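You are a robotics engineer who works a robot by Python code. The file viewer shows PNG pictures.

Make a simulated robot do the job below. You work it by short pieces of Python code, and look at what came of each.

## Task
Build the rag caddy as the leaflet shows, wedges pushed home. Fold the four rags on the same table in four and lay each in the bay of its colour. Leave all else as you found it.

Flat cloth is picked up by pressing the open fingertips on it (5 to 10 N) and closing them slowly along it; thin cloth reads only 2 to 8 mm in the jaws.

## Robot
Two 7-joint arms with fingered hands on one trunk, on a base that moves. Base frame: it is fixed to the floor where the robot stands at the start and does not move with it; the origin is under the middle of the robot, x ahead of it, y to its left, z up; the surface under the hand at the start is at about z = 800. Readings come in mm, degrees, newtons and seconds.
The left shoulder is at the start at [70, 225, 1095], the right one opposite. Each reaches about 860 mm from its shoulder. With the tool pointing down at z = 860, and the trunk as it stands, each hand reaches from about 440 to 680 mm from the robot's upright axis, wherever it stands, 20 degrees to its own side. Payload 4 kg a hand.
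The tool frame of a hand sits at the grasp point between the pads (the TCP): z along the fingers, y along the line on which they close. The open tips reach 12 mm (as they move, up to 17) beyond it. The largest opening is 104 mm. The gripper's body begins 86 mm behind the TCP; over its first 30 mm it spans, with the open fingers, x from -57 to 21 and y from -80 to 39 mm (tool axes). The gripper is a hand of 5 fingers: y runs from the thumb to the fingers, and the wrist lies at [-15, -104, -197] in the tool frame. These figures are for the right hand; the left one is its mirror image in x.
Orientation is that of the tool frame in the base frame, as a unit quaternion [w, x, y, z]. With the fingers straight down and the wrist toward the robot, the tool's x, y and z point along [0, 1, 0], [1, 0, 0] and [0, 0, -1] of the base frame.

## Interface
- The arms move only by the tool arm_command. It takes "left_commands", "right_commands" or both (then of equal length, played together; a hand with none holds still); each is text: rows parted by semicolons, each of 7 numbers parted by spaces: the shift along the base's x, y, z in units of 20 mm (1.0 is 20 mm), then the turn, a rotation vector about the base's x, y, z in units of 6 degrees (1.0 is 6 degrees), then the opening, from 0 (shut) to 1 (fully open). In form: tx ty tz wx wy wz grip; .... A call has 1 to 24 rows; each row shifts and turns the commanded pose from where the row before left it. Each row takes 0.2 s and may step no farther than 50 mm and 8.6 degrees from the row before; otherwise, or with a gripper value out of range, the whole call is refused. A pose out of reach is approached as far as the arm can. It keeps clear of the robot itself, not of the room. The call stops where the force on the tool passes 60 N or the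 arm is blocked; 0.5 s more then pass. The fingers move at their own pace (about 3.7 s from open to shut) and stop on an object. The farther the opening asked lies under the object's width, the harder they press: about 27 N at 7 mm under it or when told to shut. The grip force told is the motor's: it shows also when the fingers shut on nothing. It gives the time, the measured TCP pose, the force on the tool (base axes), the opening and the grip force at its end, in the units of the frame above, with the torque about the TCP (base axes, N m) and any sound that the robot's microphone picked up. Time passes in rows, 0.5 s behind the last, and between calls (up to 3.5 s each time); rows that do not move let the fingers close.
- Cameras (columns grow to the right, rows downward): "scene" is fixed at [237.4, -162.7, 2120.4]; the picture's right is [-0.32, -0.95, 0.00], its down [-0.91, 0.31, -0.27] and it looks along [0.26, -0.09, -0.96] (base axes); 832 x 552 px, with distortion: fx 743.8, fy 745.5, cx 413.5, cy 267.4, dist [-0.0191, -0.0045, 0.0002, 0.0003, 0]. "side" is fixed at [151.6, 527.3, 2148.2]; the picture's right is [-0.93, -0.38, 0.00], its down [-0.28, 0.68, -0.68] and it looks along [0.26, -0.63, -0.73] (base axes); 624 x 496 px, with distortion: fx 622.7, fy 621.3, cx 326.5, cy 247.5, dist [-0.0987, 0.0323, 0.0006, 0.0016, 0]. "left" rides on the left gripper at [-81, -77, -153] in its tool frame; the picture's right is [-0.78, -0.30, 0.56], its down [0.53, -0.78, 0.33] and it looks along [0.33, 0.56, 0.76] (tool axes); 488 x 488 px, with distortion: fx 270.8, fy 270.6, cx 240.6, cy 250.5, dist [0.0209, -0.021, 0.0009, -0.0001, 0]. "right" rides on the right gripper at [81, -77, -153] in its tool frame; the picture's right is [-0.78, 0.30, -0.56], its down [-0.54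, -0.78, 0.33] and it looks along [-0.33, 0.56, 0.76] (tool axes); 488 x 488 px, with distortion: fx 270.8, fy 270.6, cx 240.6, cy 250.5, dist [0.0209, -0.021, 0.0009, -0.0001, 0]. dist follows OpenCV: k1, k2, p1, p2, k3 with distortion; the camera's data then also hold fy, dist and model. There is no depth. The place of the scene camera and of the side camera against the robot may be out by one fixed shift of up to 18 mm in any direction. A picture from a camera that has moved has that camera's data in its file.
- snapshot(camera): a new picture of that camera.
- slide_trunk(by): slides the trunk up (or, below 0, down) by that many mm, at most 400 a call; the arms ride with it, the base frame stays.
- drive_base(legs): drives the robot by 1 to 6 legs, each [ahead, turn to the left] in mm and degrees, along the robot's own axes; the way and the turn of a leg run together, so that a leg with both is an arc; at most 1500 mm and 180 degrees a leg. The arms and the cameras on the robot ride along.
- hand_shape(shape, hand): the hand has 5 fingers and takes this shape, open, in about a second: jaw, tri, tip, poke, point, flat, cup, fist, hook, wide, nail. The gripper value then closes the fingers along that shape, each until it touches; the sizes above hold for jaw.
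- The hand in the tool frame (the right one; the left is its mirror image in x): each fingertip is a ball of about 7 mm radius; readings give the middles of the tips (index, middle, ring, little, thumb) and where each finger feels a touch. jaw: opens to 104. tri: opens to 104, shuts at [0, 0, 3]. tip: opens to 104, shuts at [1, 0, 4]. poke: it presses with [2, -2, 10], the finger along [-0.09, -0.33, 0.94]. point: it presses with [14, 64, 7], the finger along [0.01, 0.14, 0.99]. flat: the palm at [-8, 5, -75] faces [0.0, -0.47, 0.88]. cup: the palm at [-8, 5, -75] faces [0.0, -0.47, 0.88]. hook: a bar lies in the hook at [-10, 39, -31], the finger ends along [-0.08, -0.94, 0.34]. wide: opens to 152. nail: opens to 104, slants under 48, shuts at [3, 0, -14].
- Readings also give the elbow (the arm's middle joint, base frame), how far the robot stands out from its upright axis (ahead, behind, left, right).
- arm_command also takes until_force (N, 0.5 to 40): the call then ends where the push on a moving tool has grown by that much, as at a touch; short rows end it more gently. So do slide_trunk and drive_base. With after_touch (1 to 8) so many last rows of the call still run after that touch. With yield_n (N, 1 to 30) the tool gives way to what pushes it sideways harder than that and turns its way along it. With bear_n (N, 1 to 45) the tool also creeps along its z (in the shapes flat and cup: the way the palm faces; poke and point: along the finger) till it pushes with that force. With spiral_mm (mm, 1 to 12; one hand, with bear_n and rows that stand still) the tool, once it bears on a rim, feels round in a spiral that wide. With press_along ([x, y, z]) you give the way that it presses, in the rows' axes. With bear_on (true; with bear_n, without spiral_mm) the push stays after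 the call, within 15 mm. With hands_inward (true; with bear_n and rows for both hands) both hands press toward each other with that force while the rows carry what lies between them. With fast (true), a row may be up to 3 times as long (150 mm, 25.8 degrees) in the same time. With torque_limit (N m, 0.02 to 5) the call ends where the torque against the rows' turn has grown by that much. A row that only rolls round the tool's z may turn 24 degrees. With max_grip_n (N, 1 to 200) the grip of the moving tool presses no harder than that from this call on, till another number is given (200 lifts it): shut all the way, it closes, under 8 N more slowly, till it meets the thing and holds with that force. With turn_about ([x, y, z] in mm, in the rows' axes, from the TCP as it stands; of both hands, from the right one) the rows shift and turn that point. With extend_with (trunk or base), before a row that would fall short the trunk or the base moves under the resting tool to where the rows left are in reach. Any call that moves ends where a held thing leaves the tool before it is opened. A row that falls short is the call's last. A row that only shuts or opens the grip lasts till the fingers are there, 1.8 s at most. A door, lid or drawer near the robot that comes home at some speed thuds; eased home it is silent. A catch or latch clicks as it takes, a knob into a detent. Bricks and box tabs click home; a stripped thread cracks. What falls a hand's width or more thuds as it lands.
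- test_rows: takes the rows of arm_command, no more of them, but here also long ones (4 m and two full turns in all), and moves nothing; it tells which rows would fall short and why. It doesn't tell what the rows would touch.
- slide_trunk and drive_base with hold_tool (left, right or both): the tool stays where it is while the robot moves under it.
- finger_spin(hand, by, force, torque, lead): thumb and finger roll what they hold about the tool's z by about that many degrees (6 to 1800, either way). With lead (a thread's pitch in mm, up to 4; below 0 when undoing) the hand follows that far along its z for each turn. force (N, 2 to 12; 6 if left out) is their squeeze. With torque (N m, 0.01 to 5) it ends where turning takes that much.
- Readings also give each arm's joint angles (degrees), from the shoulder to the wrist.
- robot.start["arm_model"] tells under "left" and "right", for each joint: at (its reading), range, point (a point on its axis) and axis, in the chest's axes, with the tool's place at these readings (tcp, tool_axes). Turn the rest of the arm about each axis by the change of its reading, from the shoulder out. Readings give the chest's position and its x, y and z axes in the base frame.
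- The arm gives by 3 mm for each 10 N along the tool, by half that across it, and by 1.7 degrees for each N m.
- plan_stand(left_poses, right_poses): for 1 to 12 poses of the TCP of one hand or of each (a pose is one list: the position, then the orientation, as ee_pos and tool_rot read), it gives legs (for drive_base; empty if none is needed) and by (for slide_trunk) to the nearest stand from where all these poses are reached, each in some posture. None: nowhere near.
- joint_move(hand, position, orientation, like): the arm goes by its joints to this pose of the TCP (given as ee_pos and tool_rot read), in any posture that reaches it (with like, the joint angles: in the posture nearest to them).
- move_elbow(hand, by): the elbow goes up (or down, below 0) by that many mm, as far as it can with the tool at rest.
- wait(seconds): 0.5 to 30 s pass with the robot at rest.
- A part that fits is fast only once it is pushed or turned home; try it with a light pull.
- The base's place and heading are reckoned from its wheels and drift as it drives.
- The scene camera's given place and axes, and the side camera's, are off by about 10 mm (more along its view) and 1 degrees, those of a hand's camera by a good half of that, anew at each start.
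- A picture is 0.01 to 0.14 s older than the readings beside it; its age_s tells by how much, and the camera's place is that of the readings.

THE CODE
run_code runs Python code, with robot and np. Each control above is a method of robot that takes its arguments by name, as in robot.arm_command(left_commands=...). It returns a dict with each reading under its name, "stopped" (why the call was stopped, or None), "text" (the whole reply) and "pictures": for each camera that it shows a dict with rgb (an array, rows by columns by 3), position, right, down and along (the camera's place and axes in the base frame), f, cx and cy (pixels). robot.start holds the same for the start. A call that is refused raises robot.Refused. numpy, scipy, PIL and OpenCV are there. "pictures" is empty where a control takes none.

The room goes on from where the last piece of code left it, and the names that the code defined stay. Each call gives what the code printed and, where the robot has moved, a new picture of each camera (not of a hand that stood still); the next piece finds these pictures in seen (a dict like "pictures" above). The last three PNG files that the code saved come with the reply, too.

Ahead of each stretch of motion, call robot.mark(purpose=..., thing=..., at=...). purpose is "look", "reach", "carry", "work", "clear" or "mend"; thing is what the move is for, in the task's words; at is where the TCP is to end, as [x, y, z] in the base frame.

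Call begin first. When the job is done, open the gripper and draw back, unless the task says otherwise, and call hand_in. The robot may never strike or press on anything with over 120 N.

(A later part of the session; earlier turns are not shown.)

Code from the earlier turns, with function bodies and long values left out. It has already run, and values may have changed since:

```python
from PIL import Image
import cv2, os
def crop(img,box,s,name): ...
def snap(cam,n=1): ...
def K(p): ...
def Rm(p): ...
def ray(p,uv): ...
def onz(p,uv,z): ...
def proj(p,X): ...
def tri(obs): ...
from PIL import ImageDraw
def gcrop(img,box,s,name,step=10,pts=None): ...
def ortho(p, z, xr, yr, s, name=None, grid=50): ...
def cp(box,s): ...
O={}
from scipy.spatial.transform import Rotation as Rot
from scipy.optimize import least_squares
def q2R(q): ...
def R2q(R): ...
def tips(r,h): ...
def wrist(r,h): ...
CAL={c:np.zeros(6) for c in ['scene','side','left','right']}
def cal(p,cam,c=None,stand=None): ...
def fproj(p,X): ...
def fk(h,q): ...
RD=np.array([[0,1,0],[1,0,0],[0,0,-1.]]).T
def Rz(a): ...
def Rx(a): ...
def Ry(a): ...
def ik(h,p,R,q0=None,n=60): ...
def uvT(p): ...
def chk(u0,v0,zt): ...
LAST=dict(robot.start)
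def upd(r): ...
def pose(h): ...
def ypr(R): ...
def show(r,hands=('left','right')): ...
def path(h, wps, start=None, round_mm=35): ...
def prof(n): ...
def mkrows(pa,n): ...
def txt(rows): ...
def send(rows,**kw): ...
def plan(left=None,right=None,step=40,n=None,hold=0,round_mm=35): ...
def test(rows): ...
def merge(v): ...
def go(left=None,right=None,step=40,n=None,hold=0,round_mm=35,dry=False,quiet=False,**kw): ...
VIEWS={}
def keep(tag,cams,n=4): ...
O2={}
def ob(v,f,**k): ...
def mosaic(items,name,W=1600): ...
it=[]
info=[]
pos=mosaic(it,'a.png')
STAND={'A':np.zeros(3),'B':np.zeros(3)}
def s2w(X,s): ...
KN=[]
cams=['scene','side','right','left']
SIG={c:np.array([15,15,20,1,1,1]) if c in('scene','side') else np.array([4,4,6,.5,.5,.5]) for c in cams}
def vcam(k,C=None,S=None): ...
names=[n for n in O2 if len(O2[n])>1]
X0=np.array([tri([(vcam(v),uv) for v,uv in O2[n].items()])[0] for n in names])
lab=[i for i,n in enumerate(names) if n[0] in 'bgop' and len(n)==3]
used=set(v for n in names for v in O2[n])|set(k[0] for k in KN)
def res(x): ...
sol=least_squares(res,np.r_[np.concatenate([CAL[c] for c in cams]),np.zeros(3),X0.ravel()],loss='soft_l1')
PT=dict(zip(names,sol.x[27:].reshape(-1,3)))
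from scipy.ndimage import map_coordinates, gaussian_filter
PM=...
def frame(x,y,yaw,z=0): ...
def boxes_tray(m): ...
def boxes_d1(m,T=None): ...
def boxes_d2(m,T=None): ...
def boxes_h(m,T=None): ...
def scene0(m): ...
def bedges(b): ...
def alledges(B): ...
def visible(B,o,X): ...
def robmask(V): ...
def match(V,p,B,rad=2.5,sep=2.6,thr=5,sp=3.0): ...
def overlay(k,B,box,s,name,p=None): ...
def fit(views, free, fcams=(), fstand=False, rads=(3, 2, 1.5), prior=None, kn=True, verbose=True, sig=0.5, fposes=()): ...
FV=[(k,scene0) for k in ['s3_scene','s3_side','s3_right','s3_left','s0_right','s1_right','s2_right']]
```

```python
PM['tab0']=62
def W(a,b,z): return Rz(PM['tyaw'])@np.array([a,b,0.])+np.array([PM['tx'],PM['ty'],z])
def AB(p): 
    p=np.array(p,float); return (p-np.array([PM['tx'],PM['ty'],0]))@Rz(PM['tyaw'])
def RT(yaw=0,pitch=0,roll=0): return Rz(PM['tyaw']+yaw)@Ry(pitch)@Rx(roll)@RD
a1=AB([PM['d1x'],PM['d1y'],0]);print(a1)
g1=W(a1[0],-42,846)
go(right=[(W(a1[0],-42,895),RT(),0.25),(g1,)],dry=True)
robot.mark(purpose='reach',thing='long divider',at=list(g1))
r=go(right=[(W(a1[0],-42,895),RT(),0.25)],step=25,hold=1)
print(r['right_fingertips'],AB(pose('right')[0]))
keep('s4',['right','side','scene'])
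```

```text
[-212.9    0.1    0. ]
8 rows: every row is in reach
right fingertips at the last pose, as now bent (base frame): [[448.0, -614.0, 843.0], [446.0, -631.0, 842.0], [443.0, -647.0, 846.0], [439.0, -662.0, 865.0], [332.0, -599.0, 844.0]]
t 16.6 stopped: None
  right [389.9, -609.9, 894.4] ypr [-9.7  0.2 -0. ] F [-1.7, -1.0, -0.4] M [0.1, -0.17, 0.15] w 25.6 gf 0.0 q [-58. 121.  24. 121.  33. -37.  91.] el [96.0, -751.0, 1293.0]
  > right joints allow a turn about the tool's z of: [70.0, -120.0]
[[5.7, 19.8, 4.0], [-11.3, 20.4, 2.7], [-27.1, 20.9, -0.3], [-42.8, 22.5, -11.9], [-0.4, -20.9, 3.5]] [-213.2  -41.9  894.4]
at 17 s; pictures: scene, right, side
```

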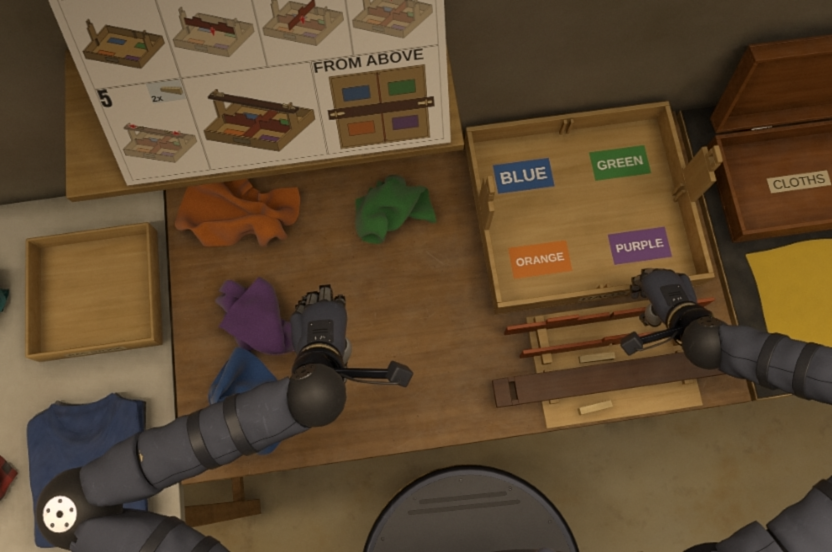

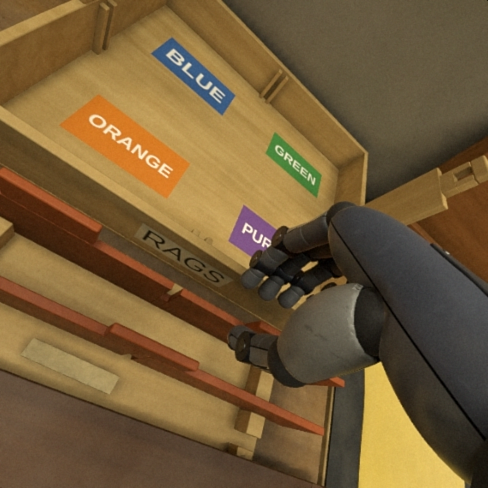

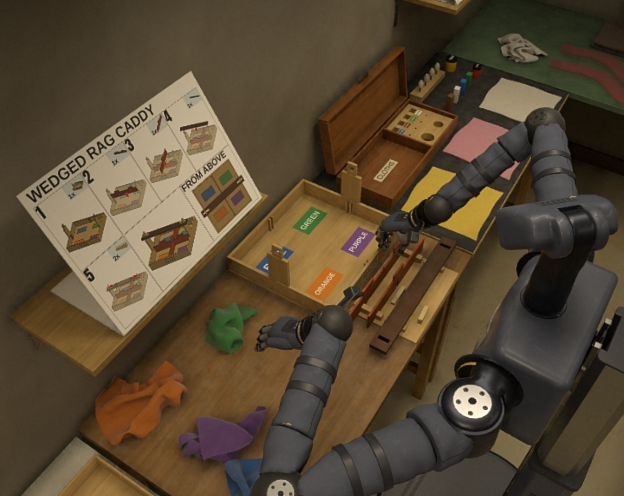

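```python
FV+=[('s4_right',scene0)]
fit(FV,[k for k in PM if k!='zb'],cams,True,fposes=['s4_right','s1_right','s2_right','s0_right'])
V=VIEWS['s4_right'];tp=fproj(vcam(V),tips(V['read'],'right'));print(tp)
gcrop(np.clip(V['rgb']*1.8,0,255).astype(np.uint8),(210,215,350,385),7,'a.png',step=0,pts=tp)
overlay('s4_right',scene0(PM),(0,0,488,488),3,'b.png');
```

```text
tx=607.54(0.78) ty=-605.60(0.61) tyaw=-9.88(0.06) zf=805.44(1.07) zr=858.02(1.00) Ha=174.87(0.24) Hb=194.66(0.26) tw=8.38(0.04) la=84.50(0.12) lb=94.45(0.13) wa=29.81(0.06) wb=54.81(0.09) pb=190.32(0.26) pt=4.38(0.04) pa=31.27(0.11) zs=958.39(0.89) ta=14.94(0.13) zt=999.51(0.88) d1x=397.83(0.57) d1y=-569.17(0.59) d1yaw=-9.90(0.06) d1L=184.49(0.32) dt=2.91(0.02) dz0=805.60(1.09) dz1=856.37(1.02) tabh=21.60(0.13) tab0=62.67(0.20) tab1=116.44(0.55) d2x=353.55(0.54) d2y=-561.60(0.63) d2yaw=-9.90(0.06) d2L=164.66(0.35) tab2=27.66(0.33) hx=294.28(0.51) hy=-551.79(0.74) hyaw=-9.94(0.07) hL=222.76(0.34) hW=24.22(0.07) hz1=831.41(1.21) hz0=818.22(1.28) mb=190.96(0.58) mt=5.94(0.11) ma=16.16(0.23)
scene -0.41 4.00 -7.83 0.48 -0.49 -0.46 sd 1.12 1.09 1.02 0.05 0.05 0.06
side 2.72 6.48 -1.66 -0.26 1.09 0.12 sd 2.06 2.16 2.06 0.07 0.08 0.07
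right -5.72 -3.95 5.03 -0.12 -0.10 0.21 sd 0.39 0.36 0.83 0.04 0.03 0.05
left -0.40 -1.75 2.84 0.67 -0.13 -0.24 sd 0.48 0.44 0.83 0.06 0.06 0.06
{'A': array([ 4.9, -1.3, -0. ]), 'B': array([0., 0., 0.])}
s4_right 0.09 0.18 0.12 0.07 -0.00 0.02
s1_right -0.31 -0.34 0.13 0.02 0.01 0.00
s2_right -0.03 0.36 0.36 0.01 -0.01 0.02
s0_right -0.23 -0.44 -0.15 -0.04 -0.03 -0.01
[('s3_scene', 969, 0.16), ('s3_side', 336, 0.16), ('s3_right', 1345, 0.17), ('s3_left', 268, 0.18), ('s0_right', 968, 0.19), ('s1_right', 553, 0.22), ('s2_right', 649, 0.21), ('s4_right', 1346, 0.19)]
[[249.4 279.2]
 [268.5 289.6]
 [287.1 298.4]
 [313.9 303.4]
 [239.7 337.5]]
at 17 s; pictures: a.png, b.png
```

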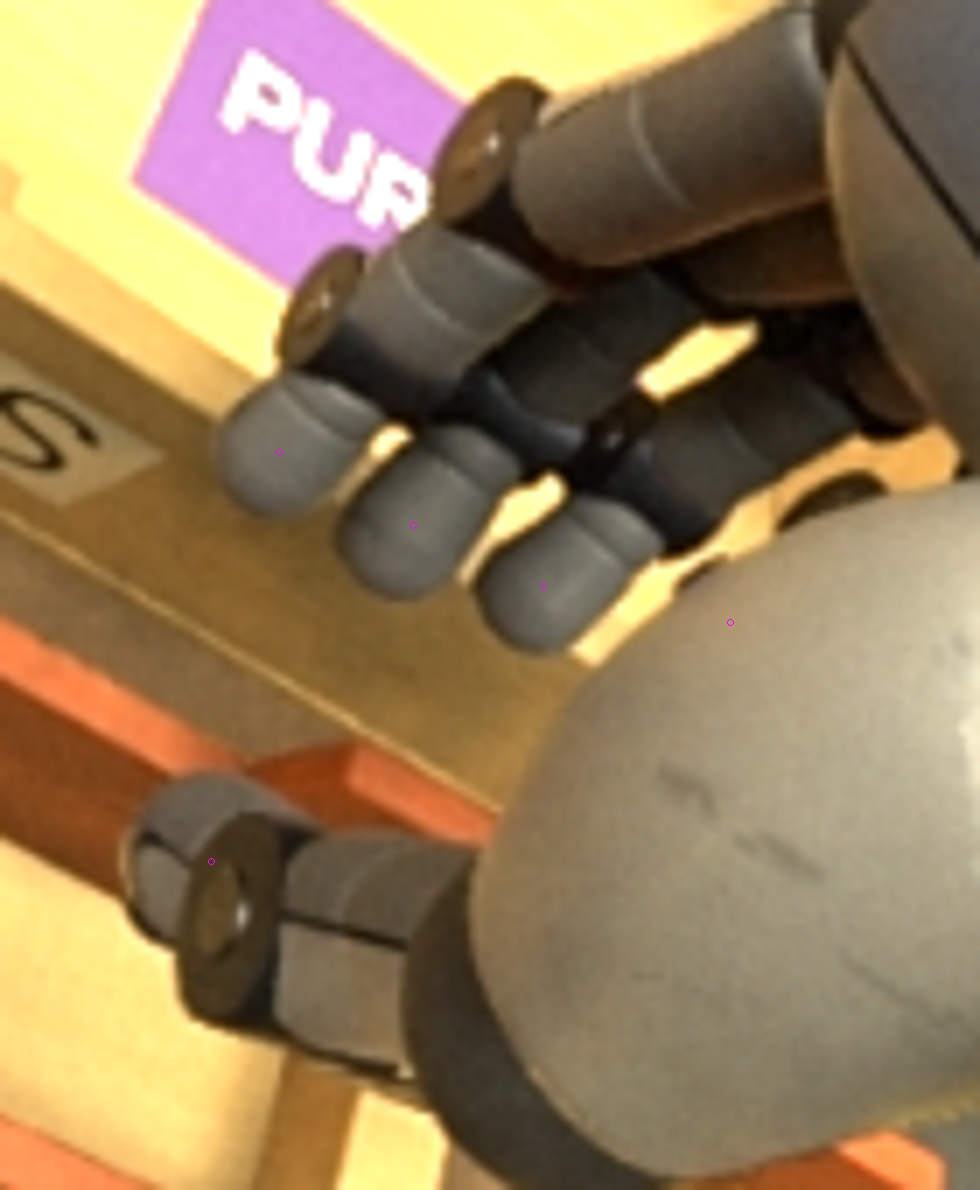

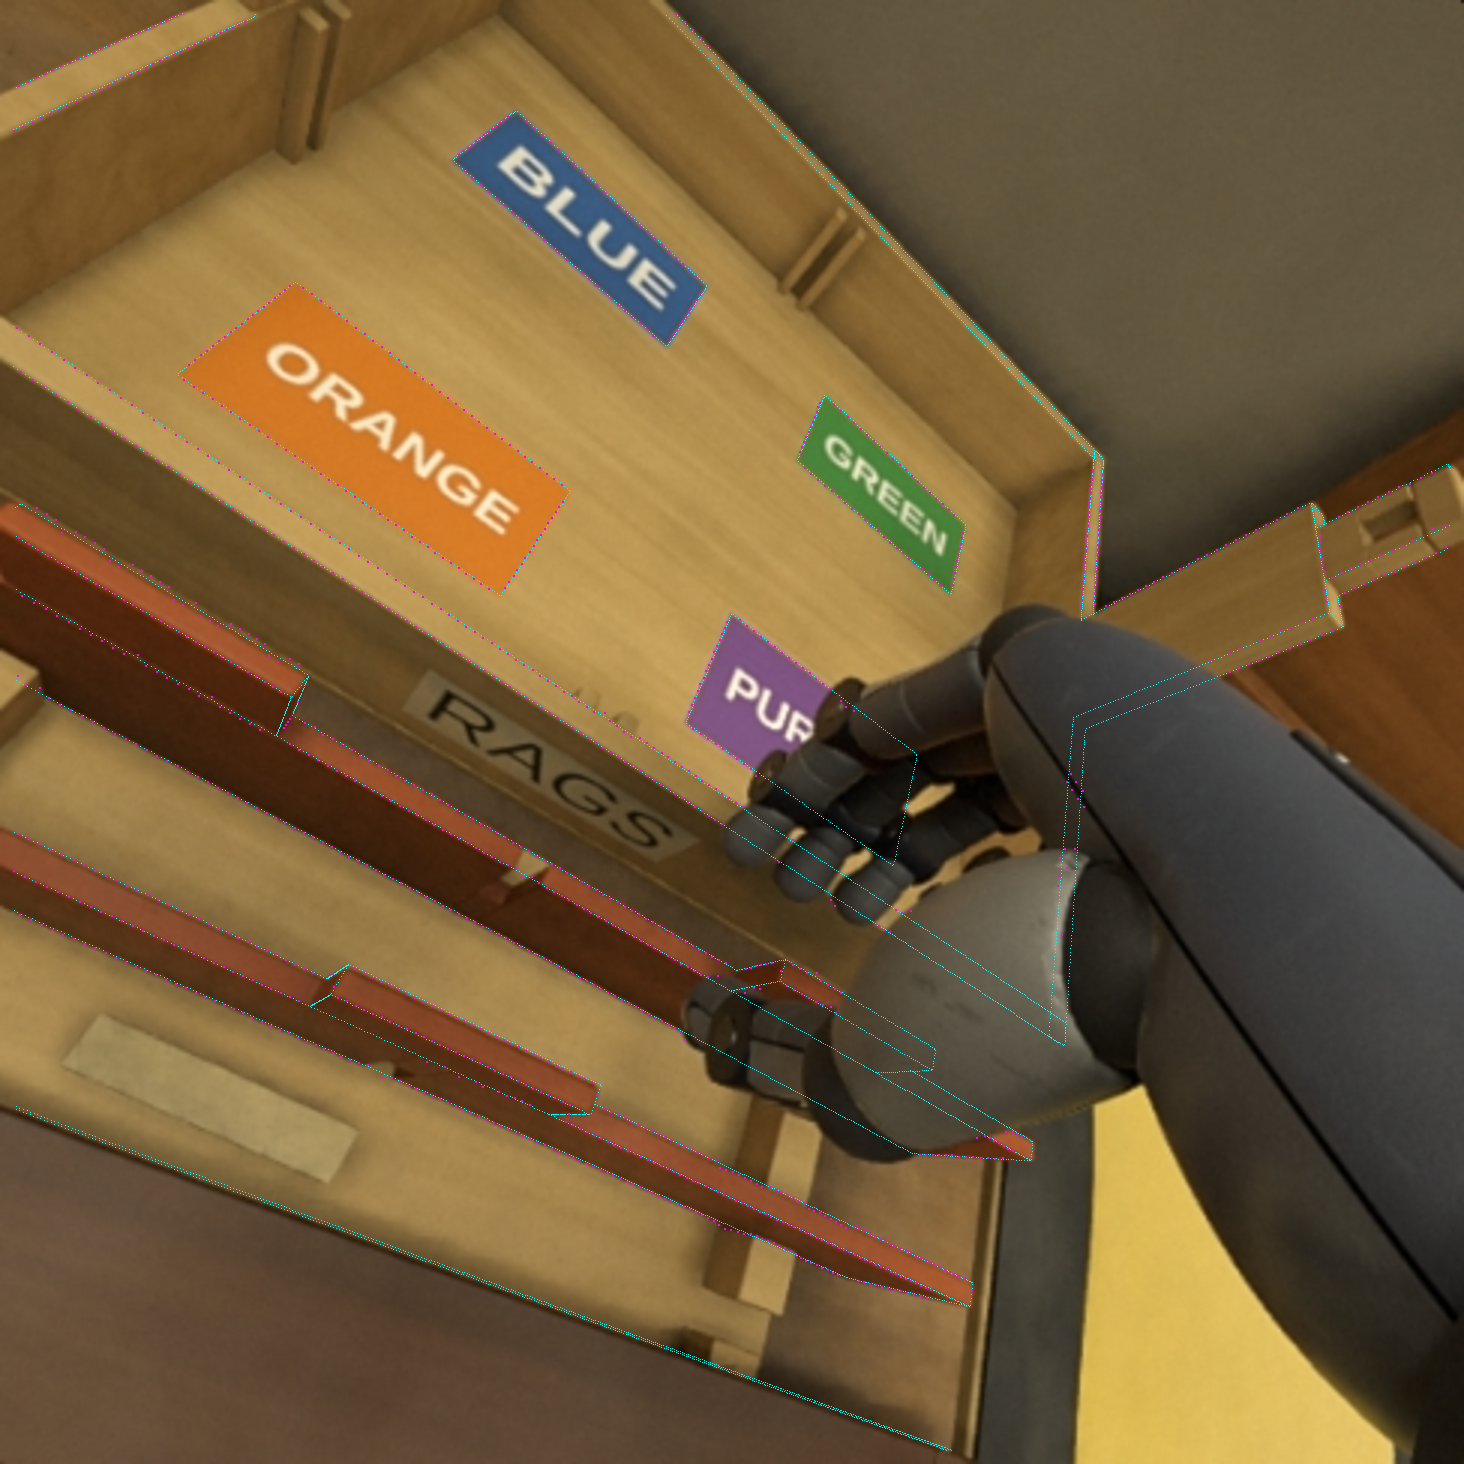

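```python
def grip(h,g,n=1,**kw):
    hs=[h] if isinstance(h,str) else h
    r=send({k:[[0]*6+[g]]*n for k in hs},**kw); show(r,hs); 
    for k in hs: print('  tips',r[k+'_fingertips'])
    return r
a1=AB([PM['d1x'],PM['d1y'],0]);g1=W(a1[0],-42,846)
r=go(right=[(g1,RT())],step=20,until_force=8)
if not r['stopped']:
    r=grip('right',0,2)
    print(AB(pose('right')[0]))
    keep('s5',['right'])
```

```text
t 19.2 stopped: stopped in row 4 (right hand): the force on the tool changed by as much as was asked; the commanded pose now lies on the row's line, as far along as the tool got
  right [388.9, -610.0, 853.3] ypr [-10.3  -0.3  -0.1] F [-5.8, 0.4, 0.1] M [0.05, -0.29, -0.05] w 24.8 gf 0.1 q [-65. 126.  22. 118.  20. -36. 106.] el [129.0, -741.0, 1283.0]
  > right_touch: [-, [-11.2, 41.7, -6.6], -, -, -]
  > right joints allow a turn about the tool's z of: [40.0, -90.0]
  > stopped in row 4 (right hand): the force on the tool changed by as much as was asked; the commanded pose now lies on the row's line, as far along as the tool got
at 20 s; pictures: scene, right, side
```

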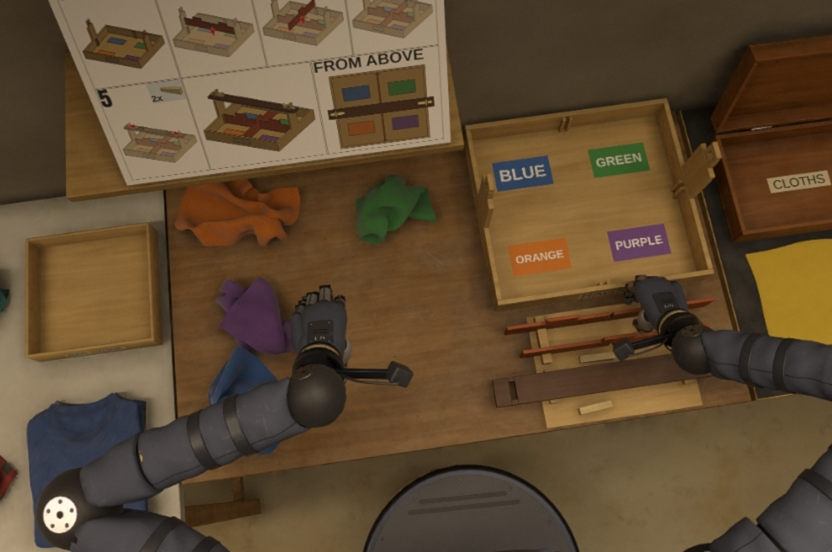

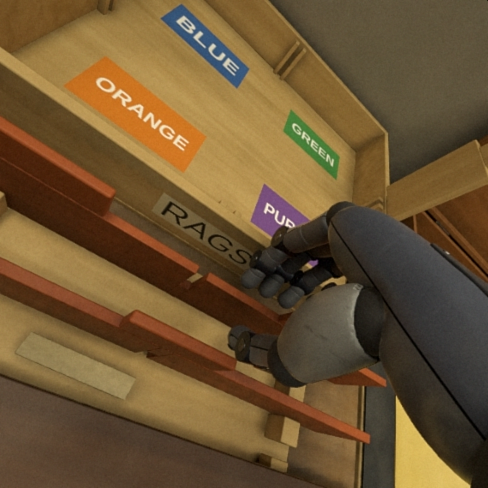

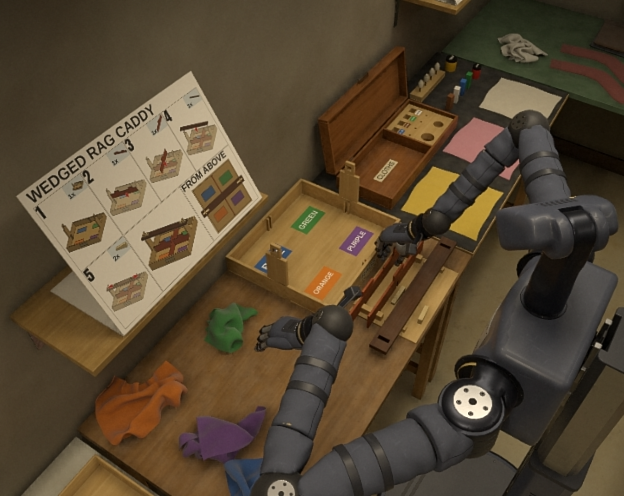

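```python
gd=W(a1[0],-42,848); d=(gd-pose('right')[0])/20
rv=np.degrees(Rot.from_matrix(RT()@pose('right')[1].T).as_rotvec())/6
r=send({'right':[[0]*6+[0.13],[d[0]/2,d[1]/2,d[2]/2,0,0,0,0.13],[d[0]/2,d[1]/2,d[2]/2,0,0,0,0.13],[0]*6+[0],[0]*6+[0]]}); show(r,['right']); print(r['right_fingertips'],AB(pose('right')[0]))
keep('s5',['right','scene','side'])
```

```text
t 22.8 stopped: None
  right [391.8, -610.3, 847.7] ypr [-10.   0.   0.] F [-2.0, -0.1, 0.9] M [0.25, 0.13, 0.36] w 0.4 gf 26.6 q [-65. 129.  20. 117.  18. -34. 110.] el [140.0, -735.0, 1287.0]
  > left_mean force: [-0.59, -0.97, -0.24]
  > right_mean force: [-1.27, -0.35, 1.27]
  > right_touch: [[7.4, 1.5, 4.0], [-9.6, 1.2, 2.7], [-27.7, 0.3, 0.4], [-42.8, 0.8, -12.5], [1.4, -5.3, 2.7]]
  > right joints allow a turn about the tool's z of: [40.0, -80.0]
[[8.3, 5.6, 3.3], [-10.3, 6.1, 2.8], [-27.5, 5.6, 1.0], [-42.8, 5.3, -11.8], [0.8, -8.7, 3.3]] [-211.7  -41.6  847.7]
at 23 s; pictures: scene, right, side
```

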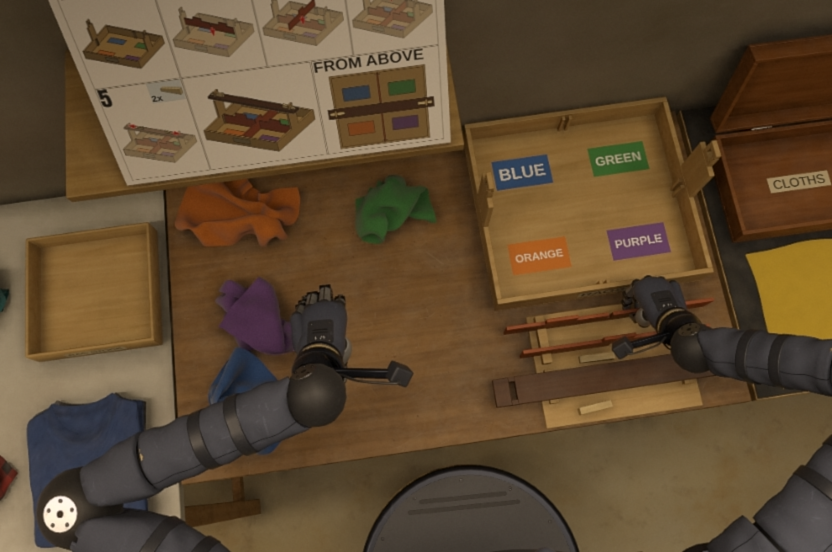

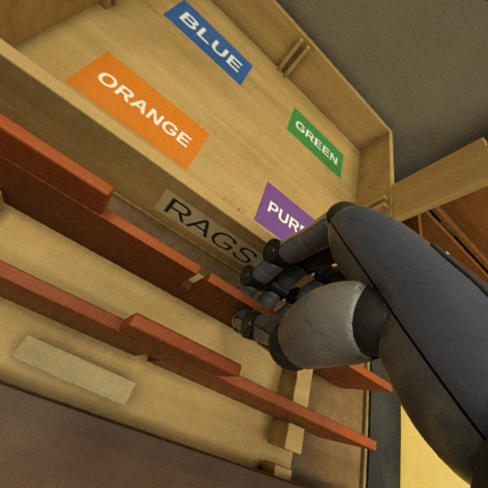

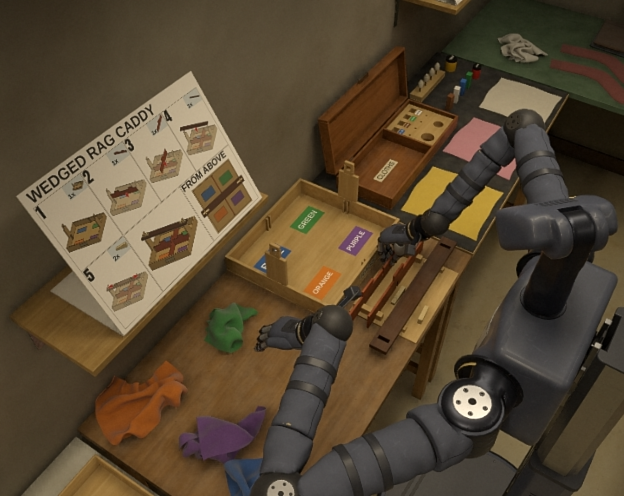

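```python
PM.update(tx0=PM['tx'],ty0=PM['ty'],tyaw0=PM['tyaw'])
def scene00(m):
    m2=dict(m,tx=m['tx0'],ty=m['ty0'],tyaw=m['tyaw0']); return scene0(m2)
FV=[(k,scene00) for k,f in FV]
PM['tx']+=6
def sceneT(m): return boxes_tray(m)
fit([('s5_scene',sceneT),('s5_side',sceneT)],['tx','ty','tyaw'],rads=(4,3,2,1.5))
fit([('s5_right',scene0)],['tx','ty','tyaw','d1x','d1y','d1yaw'],rads=(4,3,2,1.5))
print('d1',AB([PM['d1x'],PM['d1y'],0]),'tcp',AB(pose('right')[0]))
def T4(p,R): T=np.eye(4);T[:3,:3]=R;T[:3,3]=p;return T
# divider frame in the tool frame
Dt=np.linalg.inv(T4(*pose('right')))@frame(PM['d1x'],PM['d1y'],PM['d1yaw'])
def tool_for(Tobj,Dt): T=Tobj@np.linalg.inv(Dt); return T[:3,3],T[:3,:3]
def trayT(a,b,dz,yaw=0): p=W(a,b,dz); return frame(p[0],p[1],PM['tyaw']+yaw,dz)
p0,R0=pose('right')
wp=[(p0+[0,0,75],),tool_for(trayT(-48,0,68),Dt)]
go(right=wp,step=30,dry=True)
```

```text
tx=615.33(0.05) ty=-606.15(0.06) tyaw=-9.43(0.02)
[('s5_scene', 701, 0.17), ('s5_side', 183, 0.17)]
tx=615.12(0.03) ty=-606.11(0.05) tyaw=-9.36(0.02) d1x=397.48(0.03) d1y=-568.58(0.08) d1yaw=-9.83(0.02)
[('s5_right', 1468, 0.29)]
d1 [-220.8    1.6    0. ] tcp [-219.7  -40.4  847.7]
10 rows: every row is in reach
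right fingertips at the last pose, as now bent (base frame): [[569.0, -633.0, 913.0], [567.0, -651.0, 913.0], [564.0, -669.0, 915.0], [561.0, -684.0, 928.0], [554.0, -639.0, 913.0]]
at 23 s; pictures: scene, side
```

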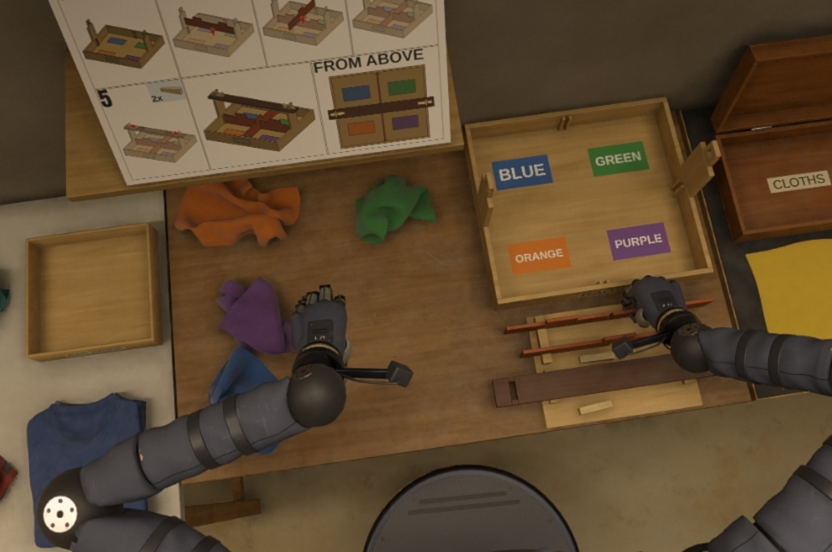

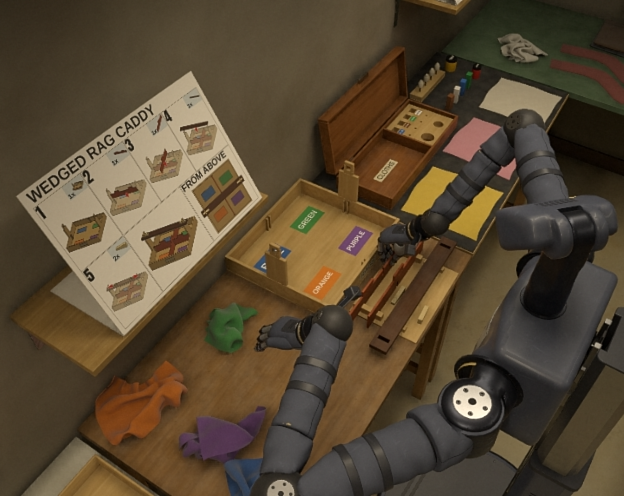

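```python
robot.mark(purpose='carry',thing='long divider',at=list(tool_for(trayT(0,0,0),Dt)[0]))
r=go(right=wp,step=28,hold=1); print(r['right_fingertips'])
keep('s6',['right','scene','side'])
def heldT(V,Dt,m,pre='e'):
    rd=V['read']; T=T4(np.array(rd['right_ee_pos']),q2R(rd['right_tool_rot']))@Dt
    # small correction about the part's own middle (z=835)
    C=np.eye(4);C[2,3]=835
    E=T4([m[pre+'a'],m[pre+'b'],m[pre+'z']],Rz(m[pre+'yaw'])@Ry(m[pre+'pitch'])@Rx(m[pre+'roll']))
    return T@C@E@np.linalg.inv(C)
EK=['ea','eb','ez','eyaw','epitch','eroll']
PM.update({k:0. for k in EK})
def f6(m): return boxes_tray(m)+boxes_d1(m,heldT(VIEWS['s6_right'],Dt,m))
fit([('s6_right',f6),('s6_scene',f6),('s6_side',f6)],EK+['tx','ty','tyaw'],rads=(4,3,2,1.5),fposes=['s6_scene','s6_side'])
def rel(T,L,z=805.6):
    return [AB((T@np.array([0,s*L,z,1]))[:3]) for s in (1,-1)]
print(rel(heldT(VIEWS['s6_right'],Dt,PM),PM['d1L']))
overlay('s6_right',f6(PM),(0,0,488,488),3,'b.png');
```

```text
t 25.7 stopped: None
  right [563.1, -640.3, 915.6] ypr [-9.7 -0.4 -0. ] F [-1.4, -0.4, -2.1] M [0.07, -0.17, -0.01] w 0.0 gf 26.5 q [-67. 146.  28.  83.  77. -19.  63.] el [220.0, -672.0, 1310.0]
  > right_touch: [[6.2, 6.0, 3.9], [-10.1, 1.8, 2.9], [-26.0, -2.9, -2.1], -, [1.7, -0.5, 2.6]]
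  > right joints allow a turn about the tool's z of: [0.0, 0.0]
[[5.1, 9.7, 4.9], [-10.7, 6.2, 3.5], [-27.1, 2.1, -0.9], [-41.8, 2.6, -13.0], [2.7, -6.2, 1.8]]
ea=1.87(0.70) eb=3.34(1.32) ez=-1.64(1.49) eyaw=-0.28(0.15) epitch=-0.25(0.33) eroll=0.34(0.26) tx=615.70(0.04) ty=-606.28(0.04) tyaw=-9.51(0.02)
s6_scene -0.00 -0.02 0.04 0.00 0.00 -0.01
s6_side -0.06 -0.04 0.03 -0.00 -0.00 0.01
[('s6_right', 751, 0.25), ('s6_scene', 650, 0.18), ('s6_side', 231, 0.2)]
[array([-44.6, 187.8, 872.8]), array([ -46.3, -181.2,  870.9])]
at 26 s; pictures: scene, right, side, b.png
```

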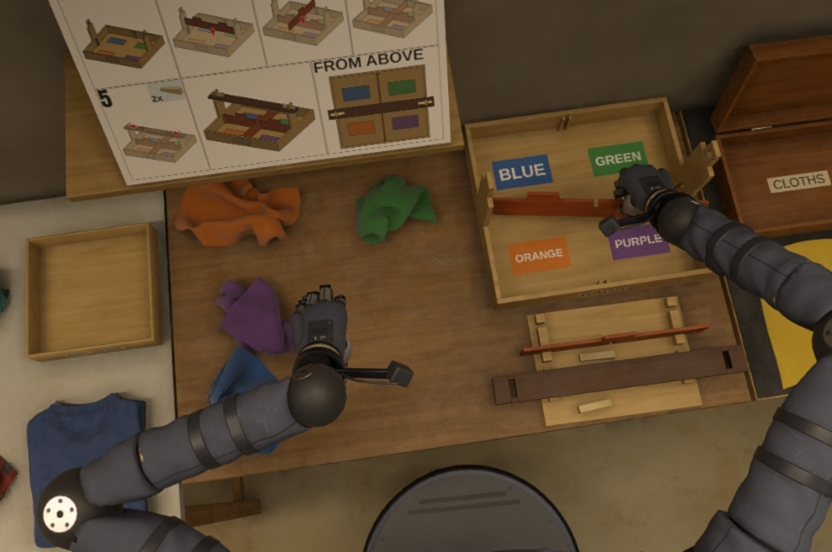

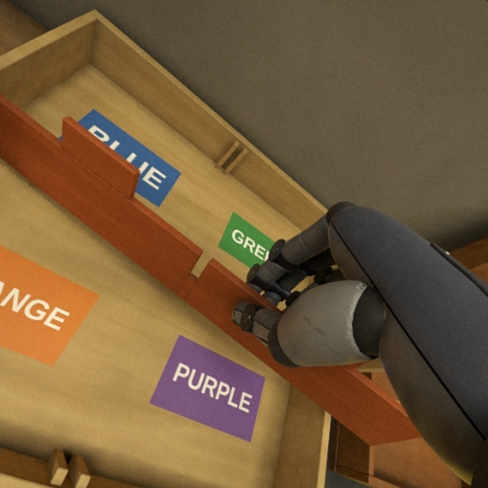

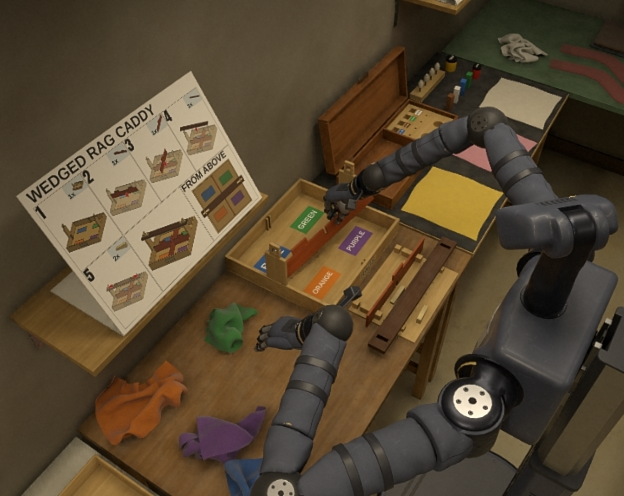

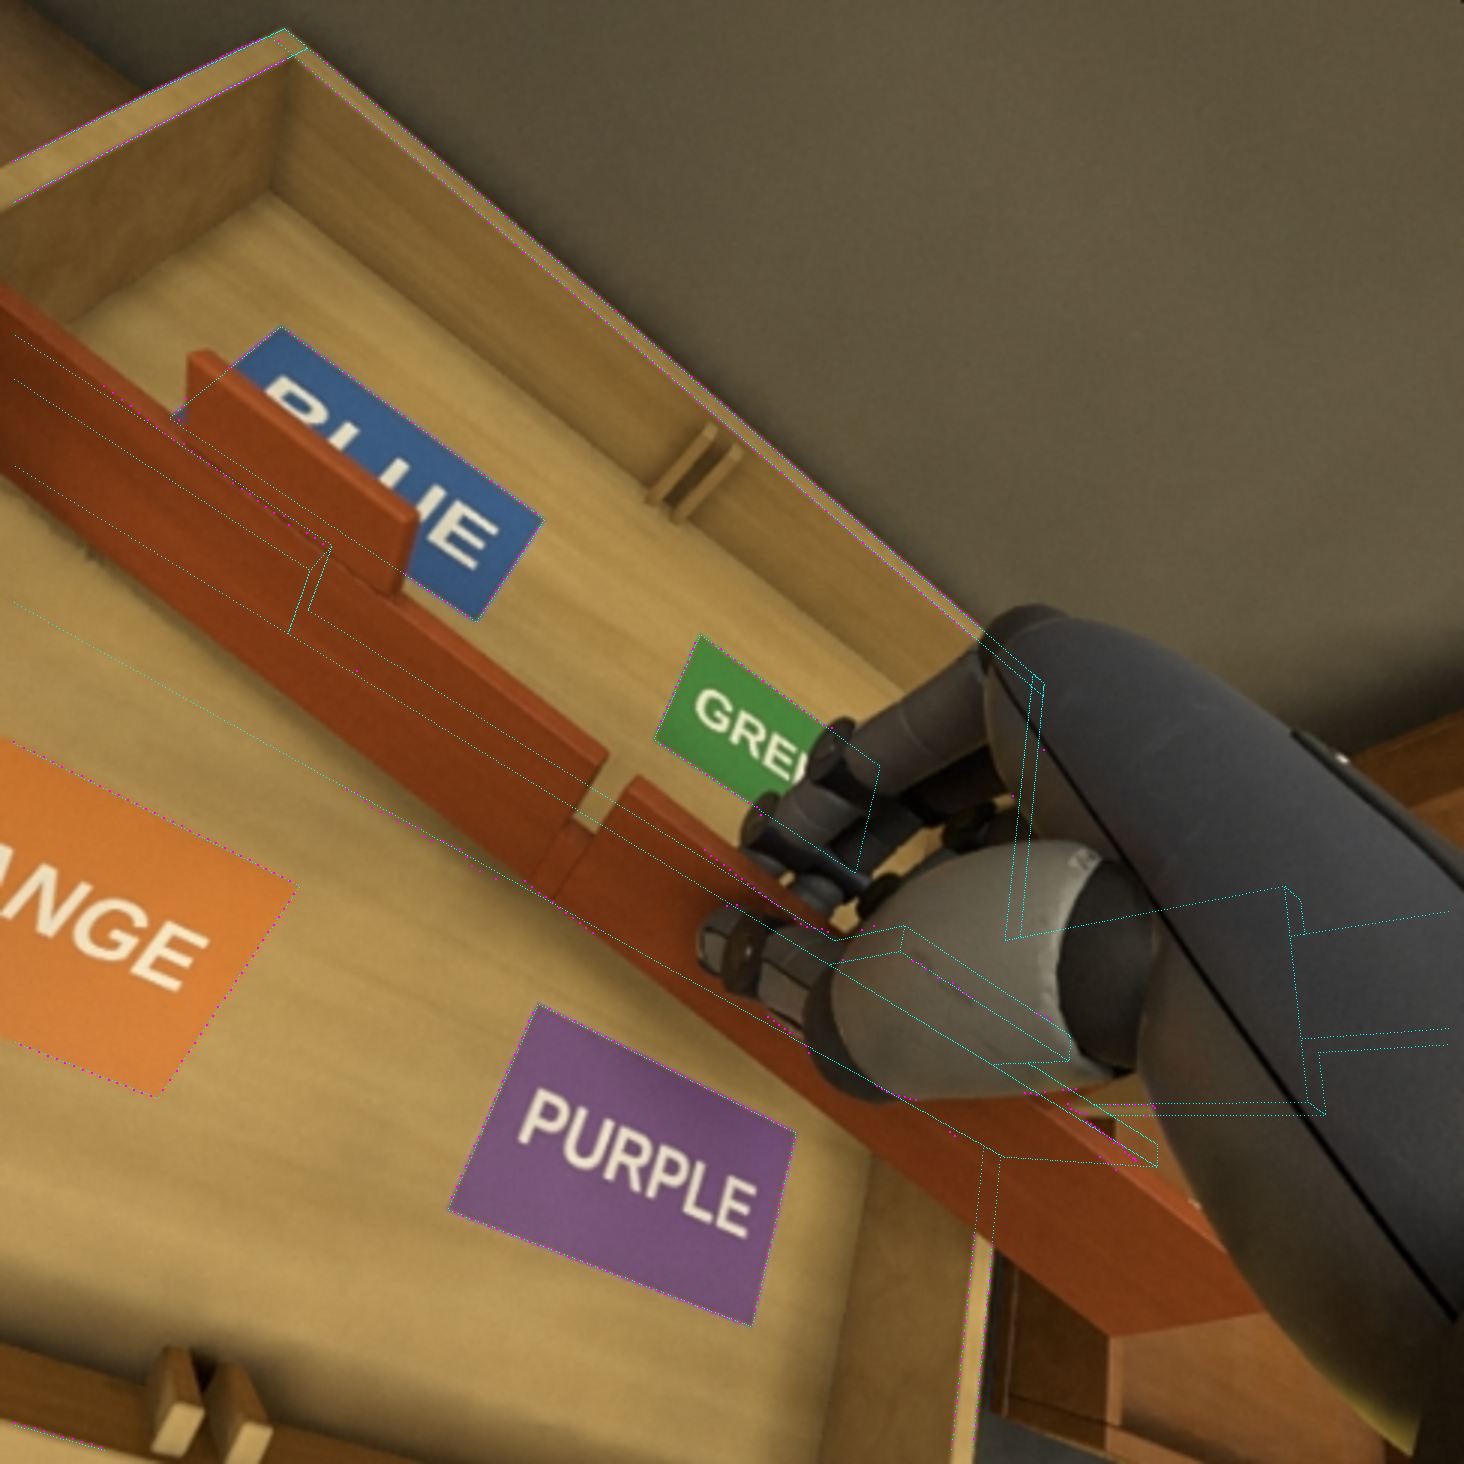

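```python
gcrop(VIEWS['s6_scene']['rgb'],(470,140,730,260),6,'a.png',step=0)
gcrop(VIEWS['s6_side']['rgb'],(250,150,410,300),8,'c.png',step=0)
def fitpts(obs,Dt,V,x0=None):
    def res(x):
        m=dict(zip(EK,x));T=heldT(V,Dt,m)
        return np.concatenate([fproj(vcam(k),(T@np.r_[P,1])[:3])[0]-uv for k,P,uv in obs]+[x*0.002])
    s=least_squares(res,np.zeros(6) if x0 is None else x0);PM.update(zip(EK,s.x));print(s.x,np.round(s.fun[:-6],1))
c3=cp((0,0),3)
fitpts([('s6_right',(-3,116.4,878),c3(188,357)),('s6_right',(-3,62.7,878),c3(405,524)),('s6_right',(-3,62.7,856.4),c3(386,593)),('s6_right',(-3,4,856.4),c3(598,767)),('s6_right',(-3,-4,856.4),c3(627,790)),('s6_right',(-3,-184.5,805.6),c3(1110,1337))],Dt,VIEWS['s6_right'])
fit([('s6_right',f6),('s6_scene',f6),('s6_side',f6)],EK+['tx','ty','tyaw'],rads=(4,3,2,1.5),fposes=['s6_scene','s6_side'])
print(rel(heldT(VIEWS['s6_right'],Dt,PM),PM['d1L']),rel(heldT(VIEWS['s6_right'],Dt,PM),PM['d1L'],856.4))
overlay('s6_right',f6(PM),(0,0,488,488),3,'b.png');
```

```text
[ 13.2  -4.1 -10.2 -17.4   6.8 -13.9] [ 0.9 -0.7 -1.1 -0.7 -0.1  1.8  0.2 -0.   0.2 -0.   0.  -0.2]
ea=12.00(0.08) eb=-3.56(0.11) ez=-10.20(0.14) eyaw=-17.44(0.06) epitch=9.94(0.06) eroll=-14.20(0.07) tx=615.68(0.03) ty=-606.27(0.04) tyaw=-9.51(0.01)
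s6_scene 0.02 0.07 0.05 0.00 0.00 -0.01
s6_side -0.07 -0.04 0.01 -0.00 -0.00 0.02
[('s6_right', 1112, 0.2), ('s6_scene', 735, 0.17), ('s6_side', 246, 0.17)]
[array([  4.2, 163.8, 820.2]), array([ -88.7, -182.1,  909. ])] [array([ 15.7, 173.1, 868.8]), array([ -77.2, -172.7,  957.6])]
at 26 s; pictures: a.png, c.png, b.png
```

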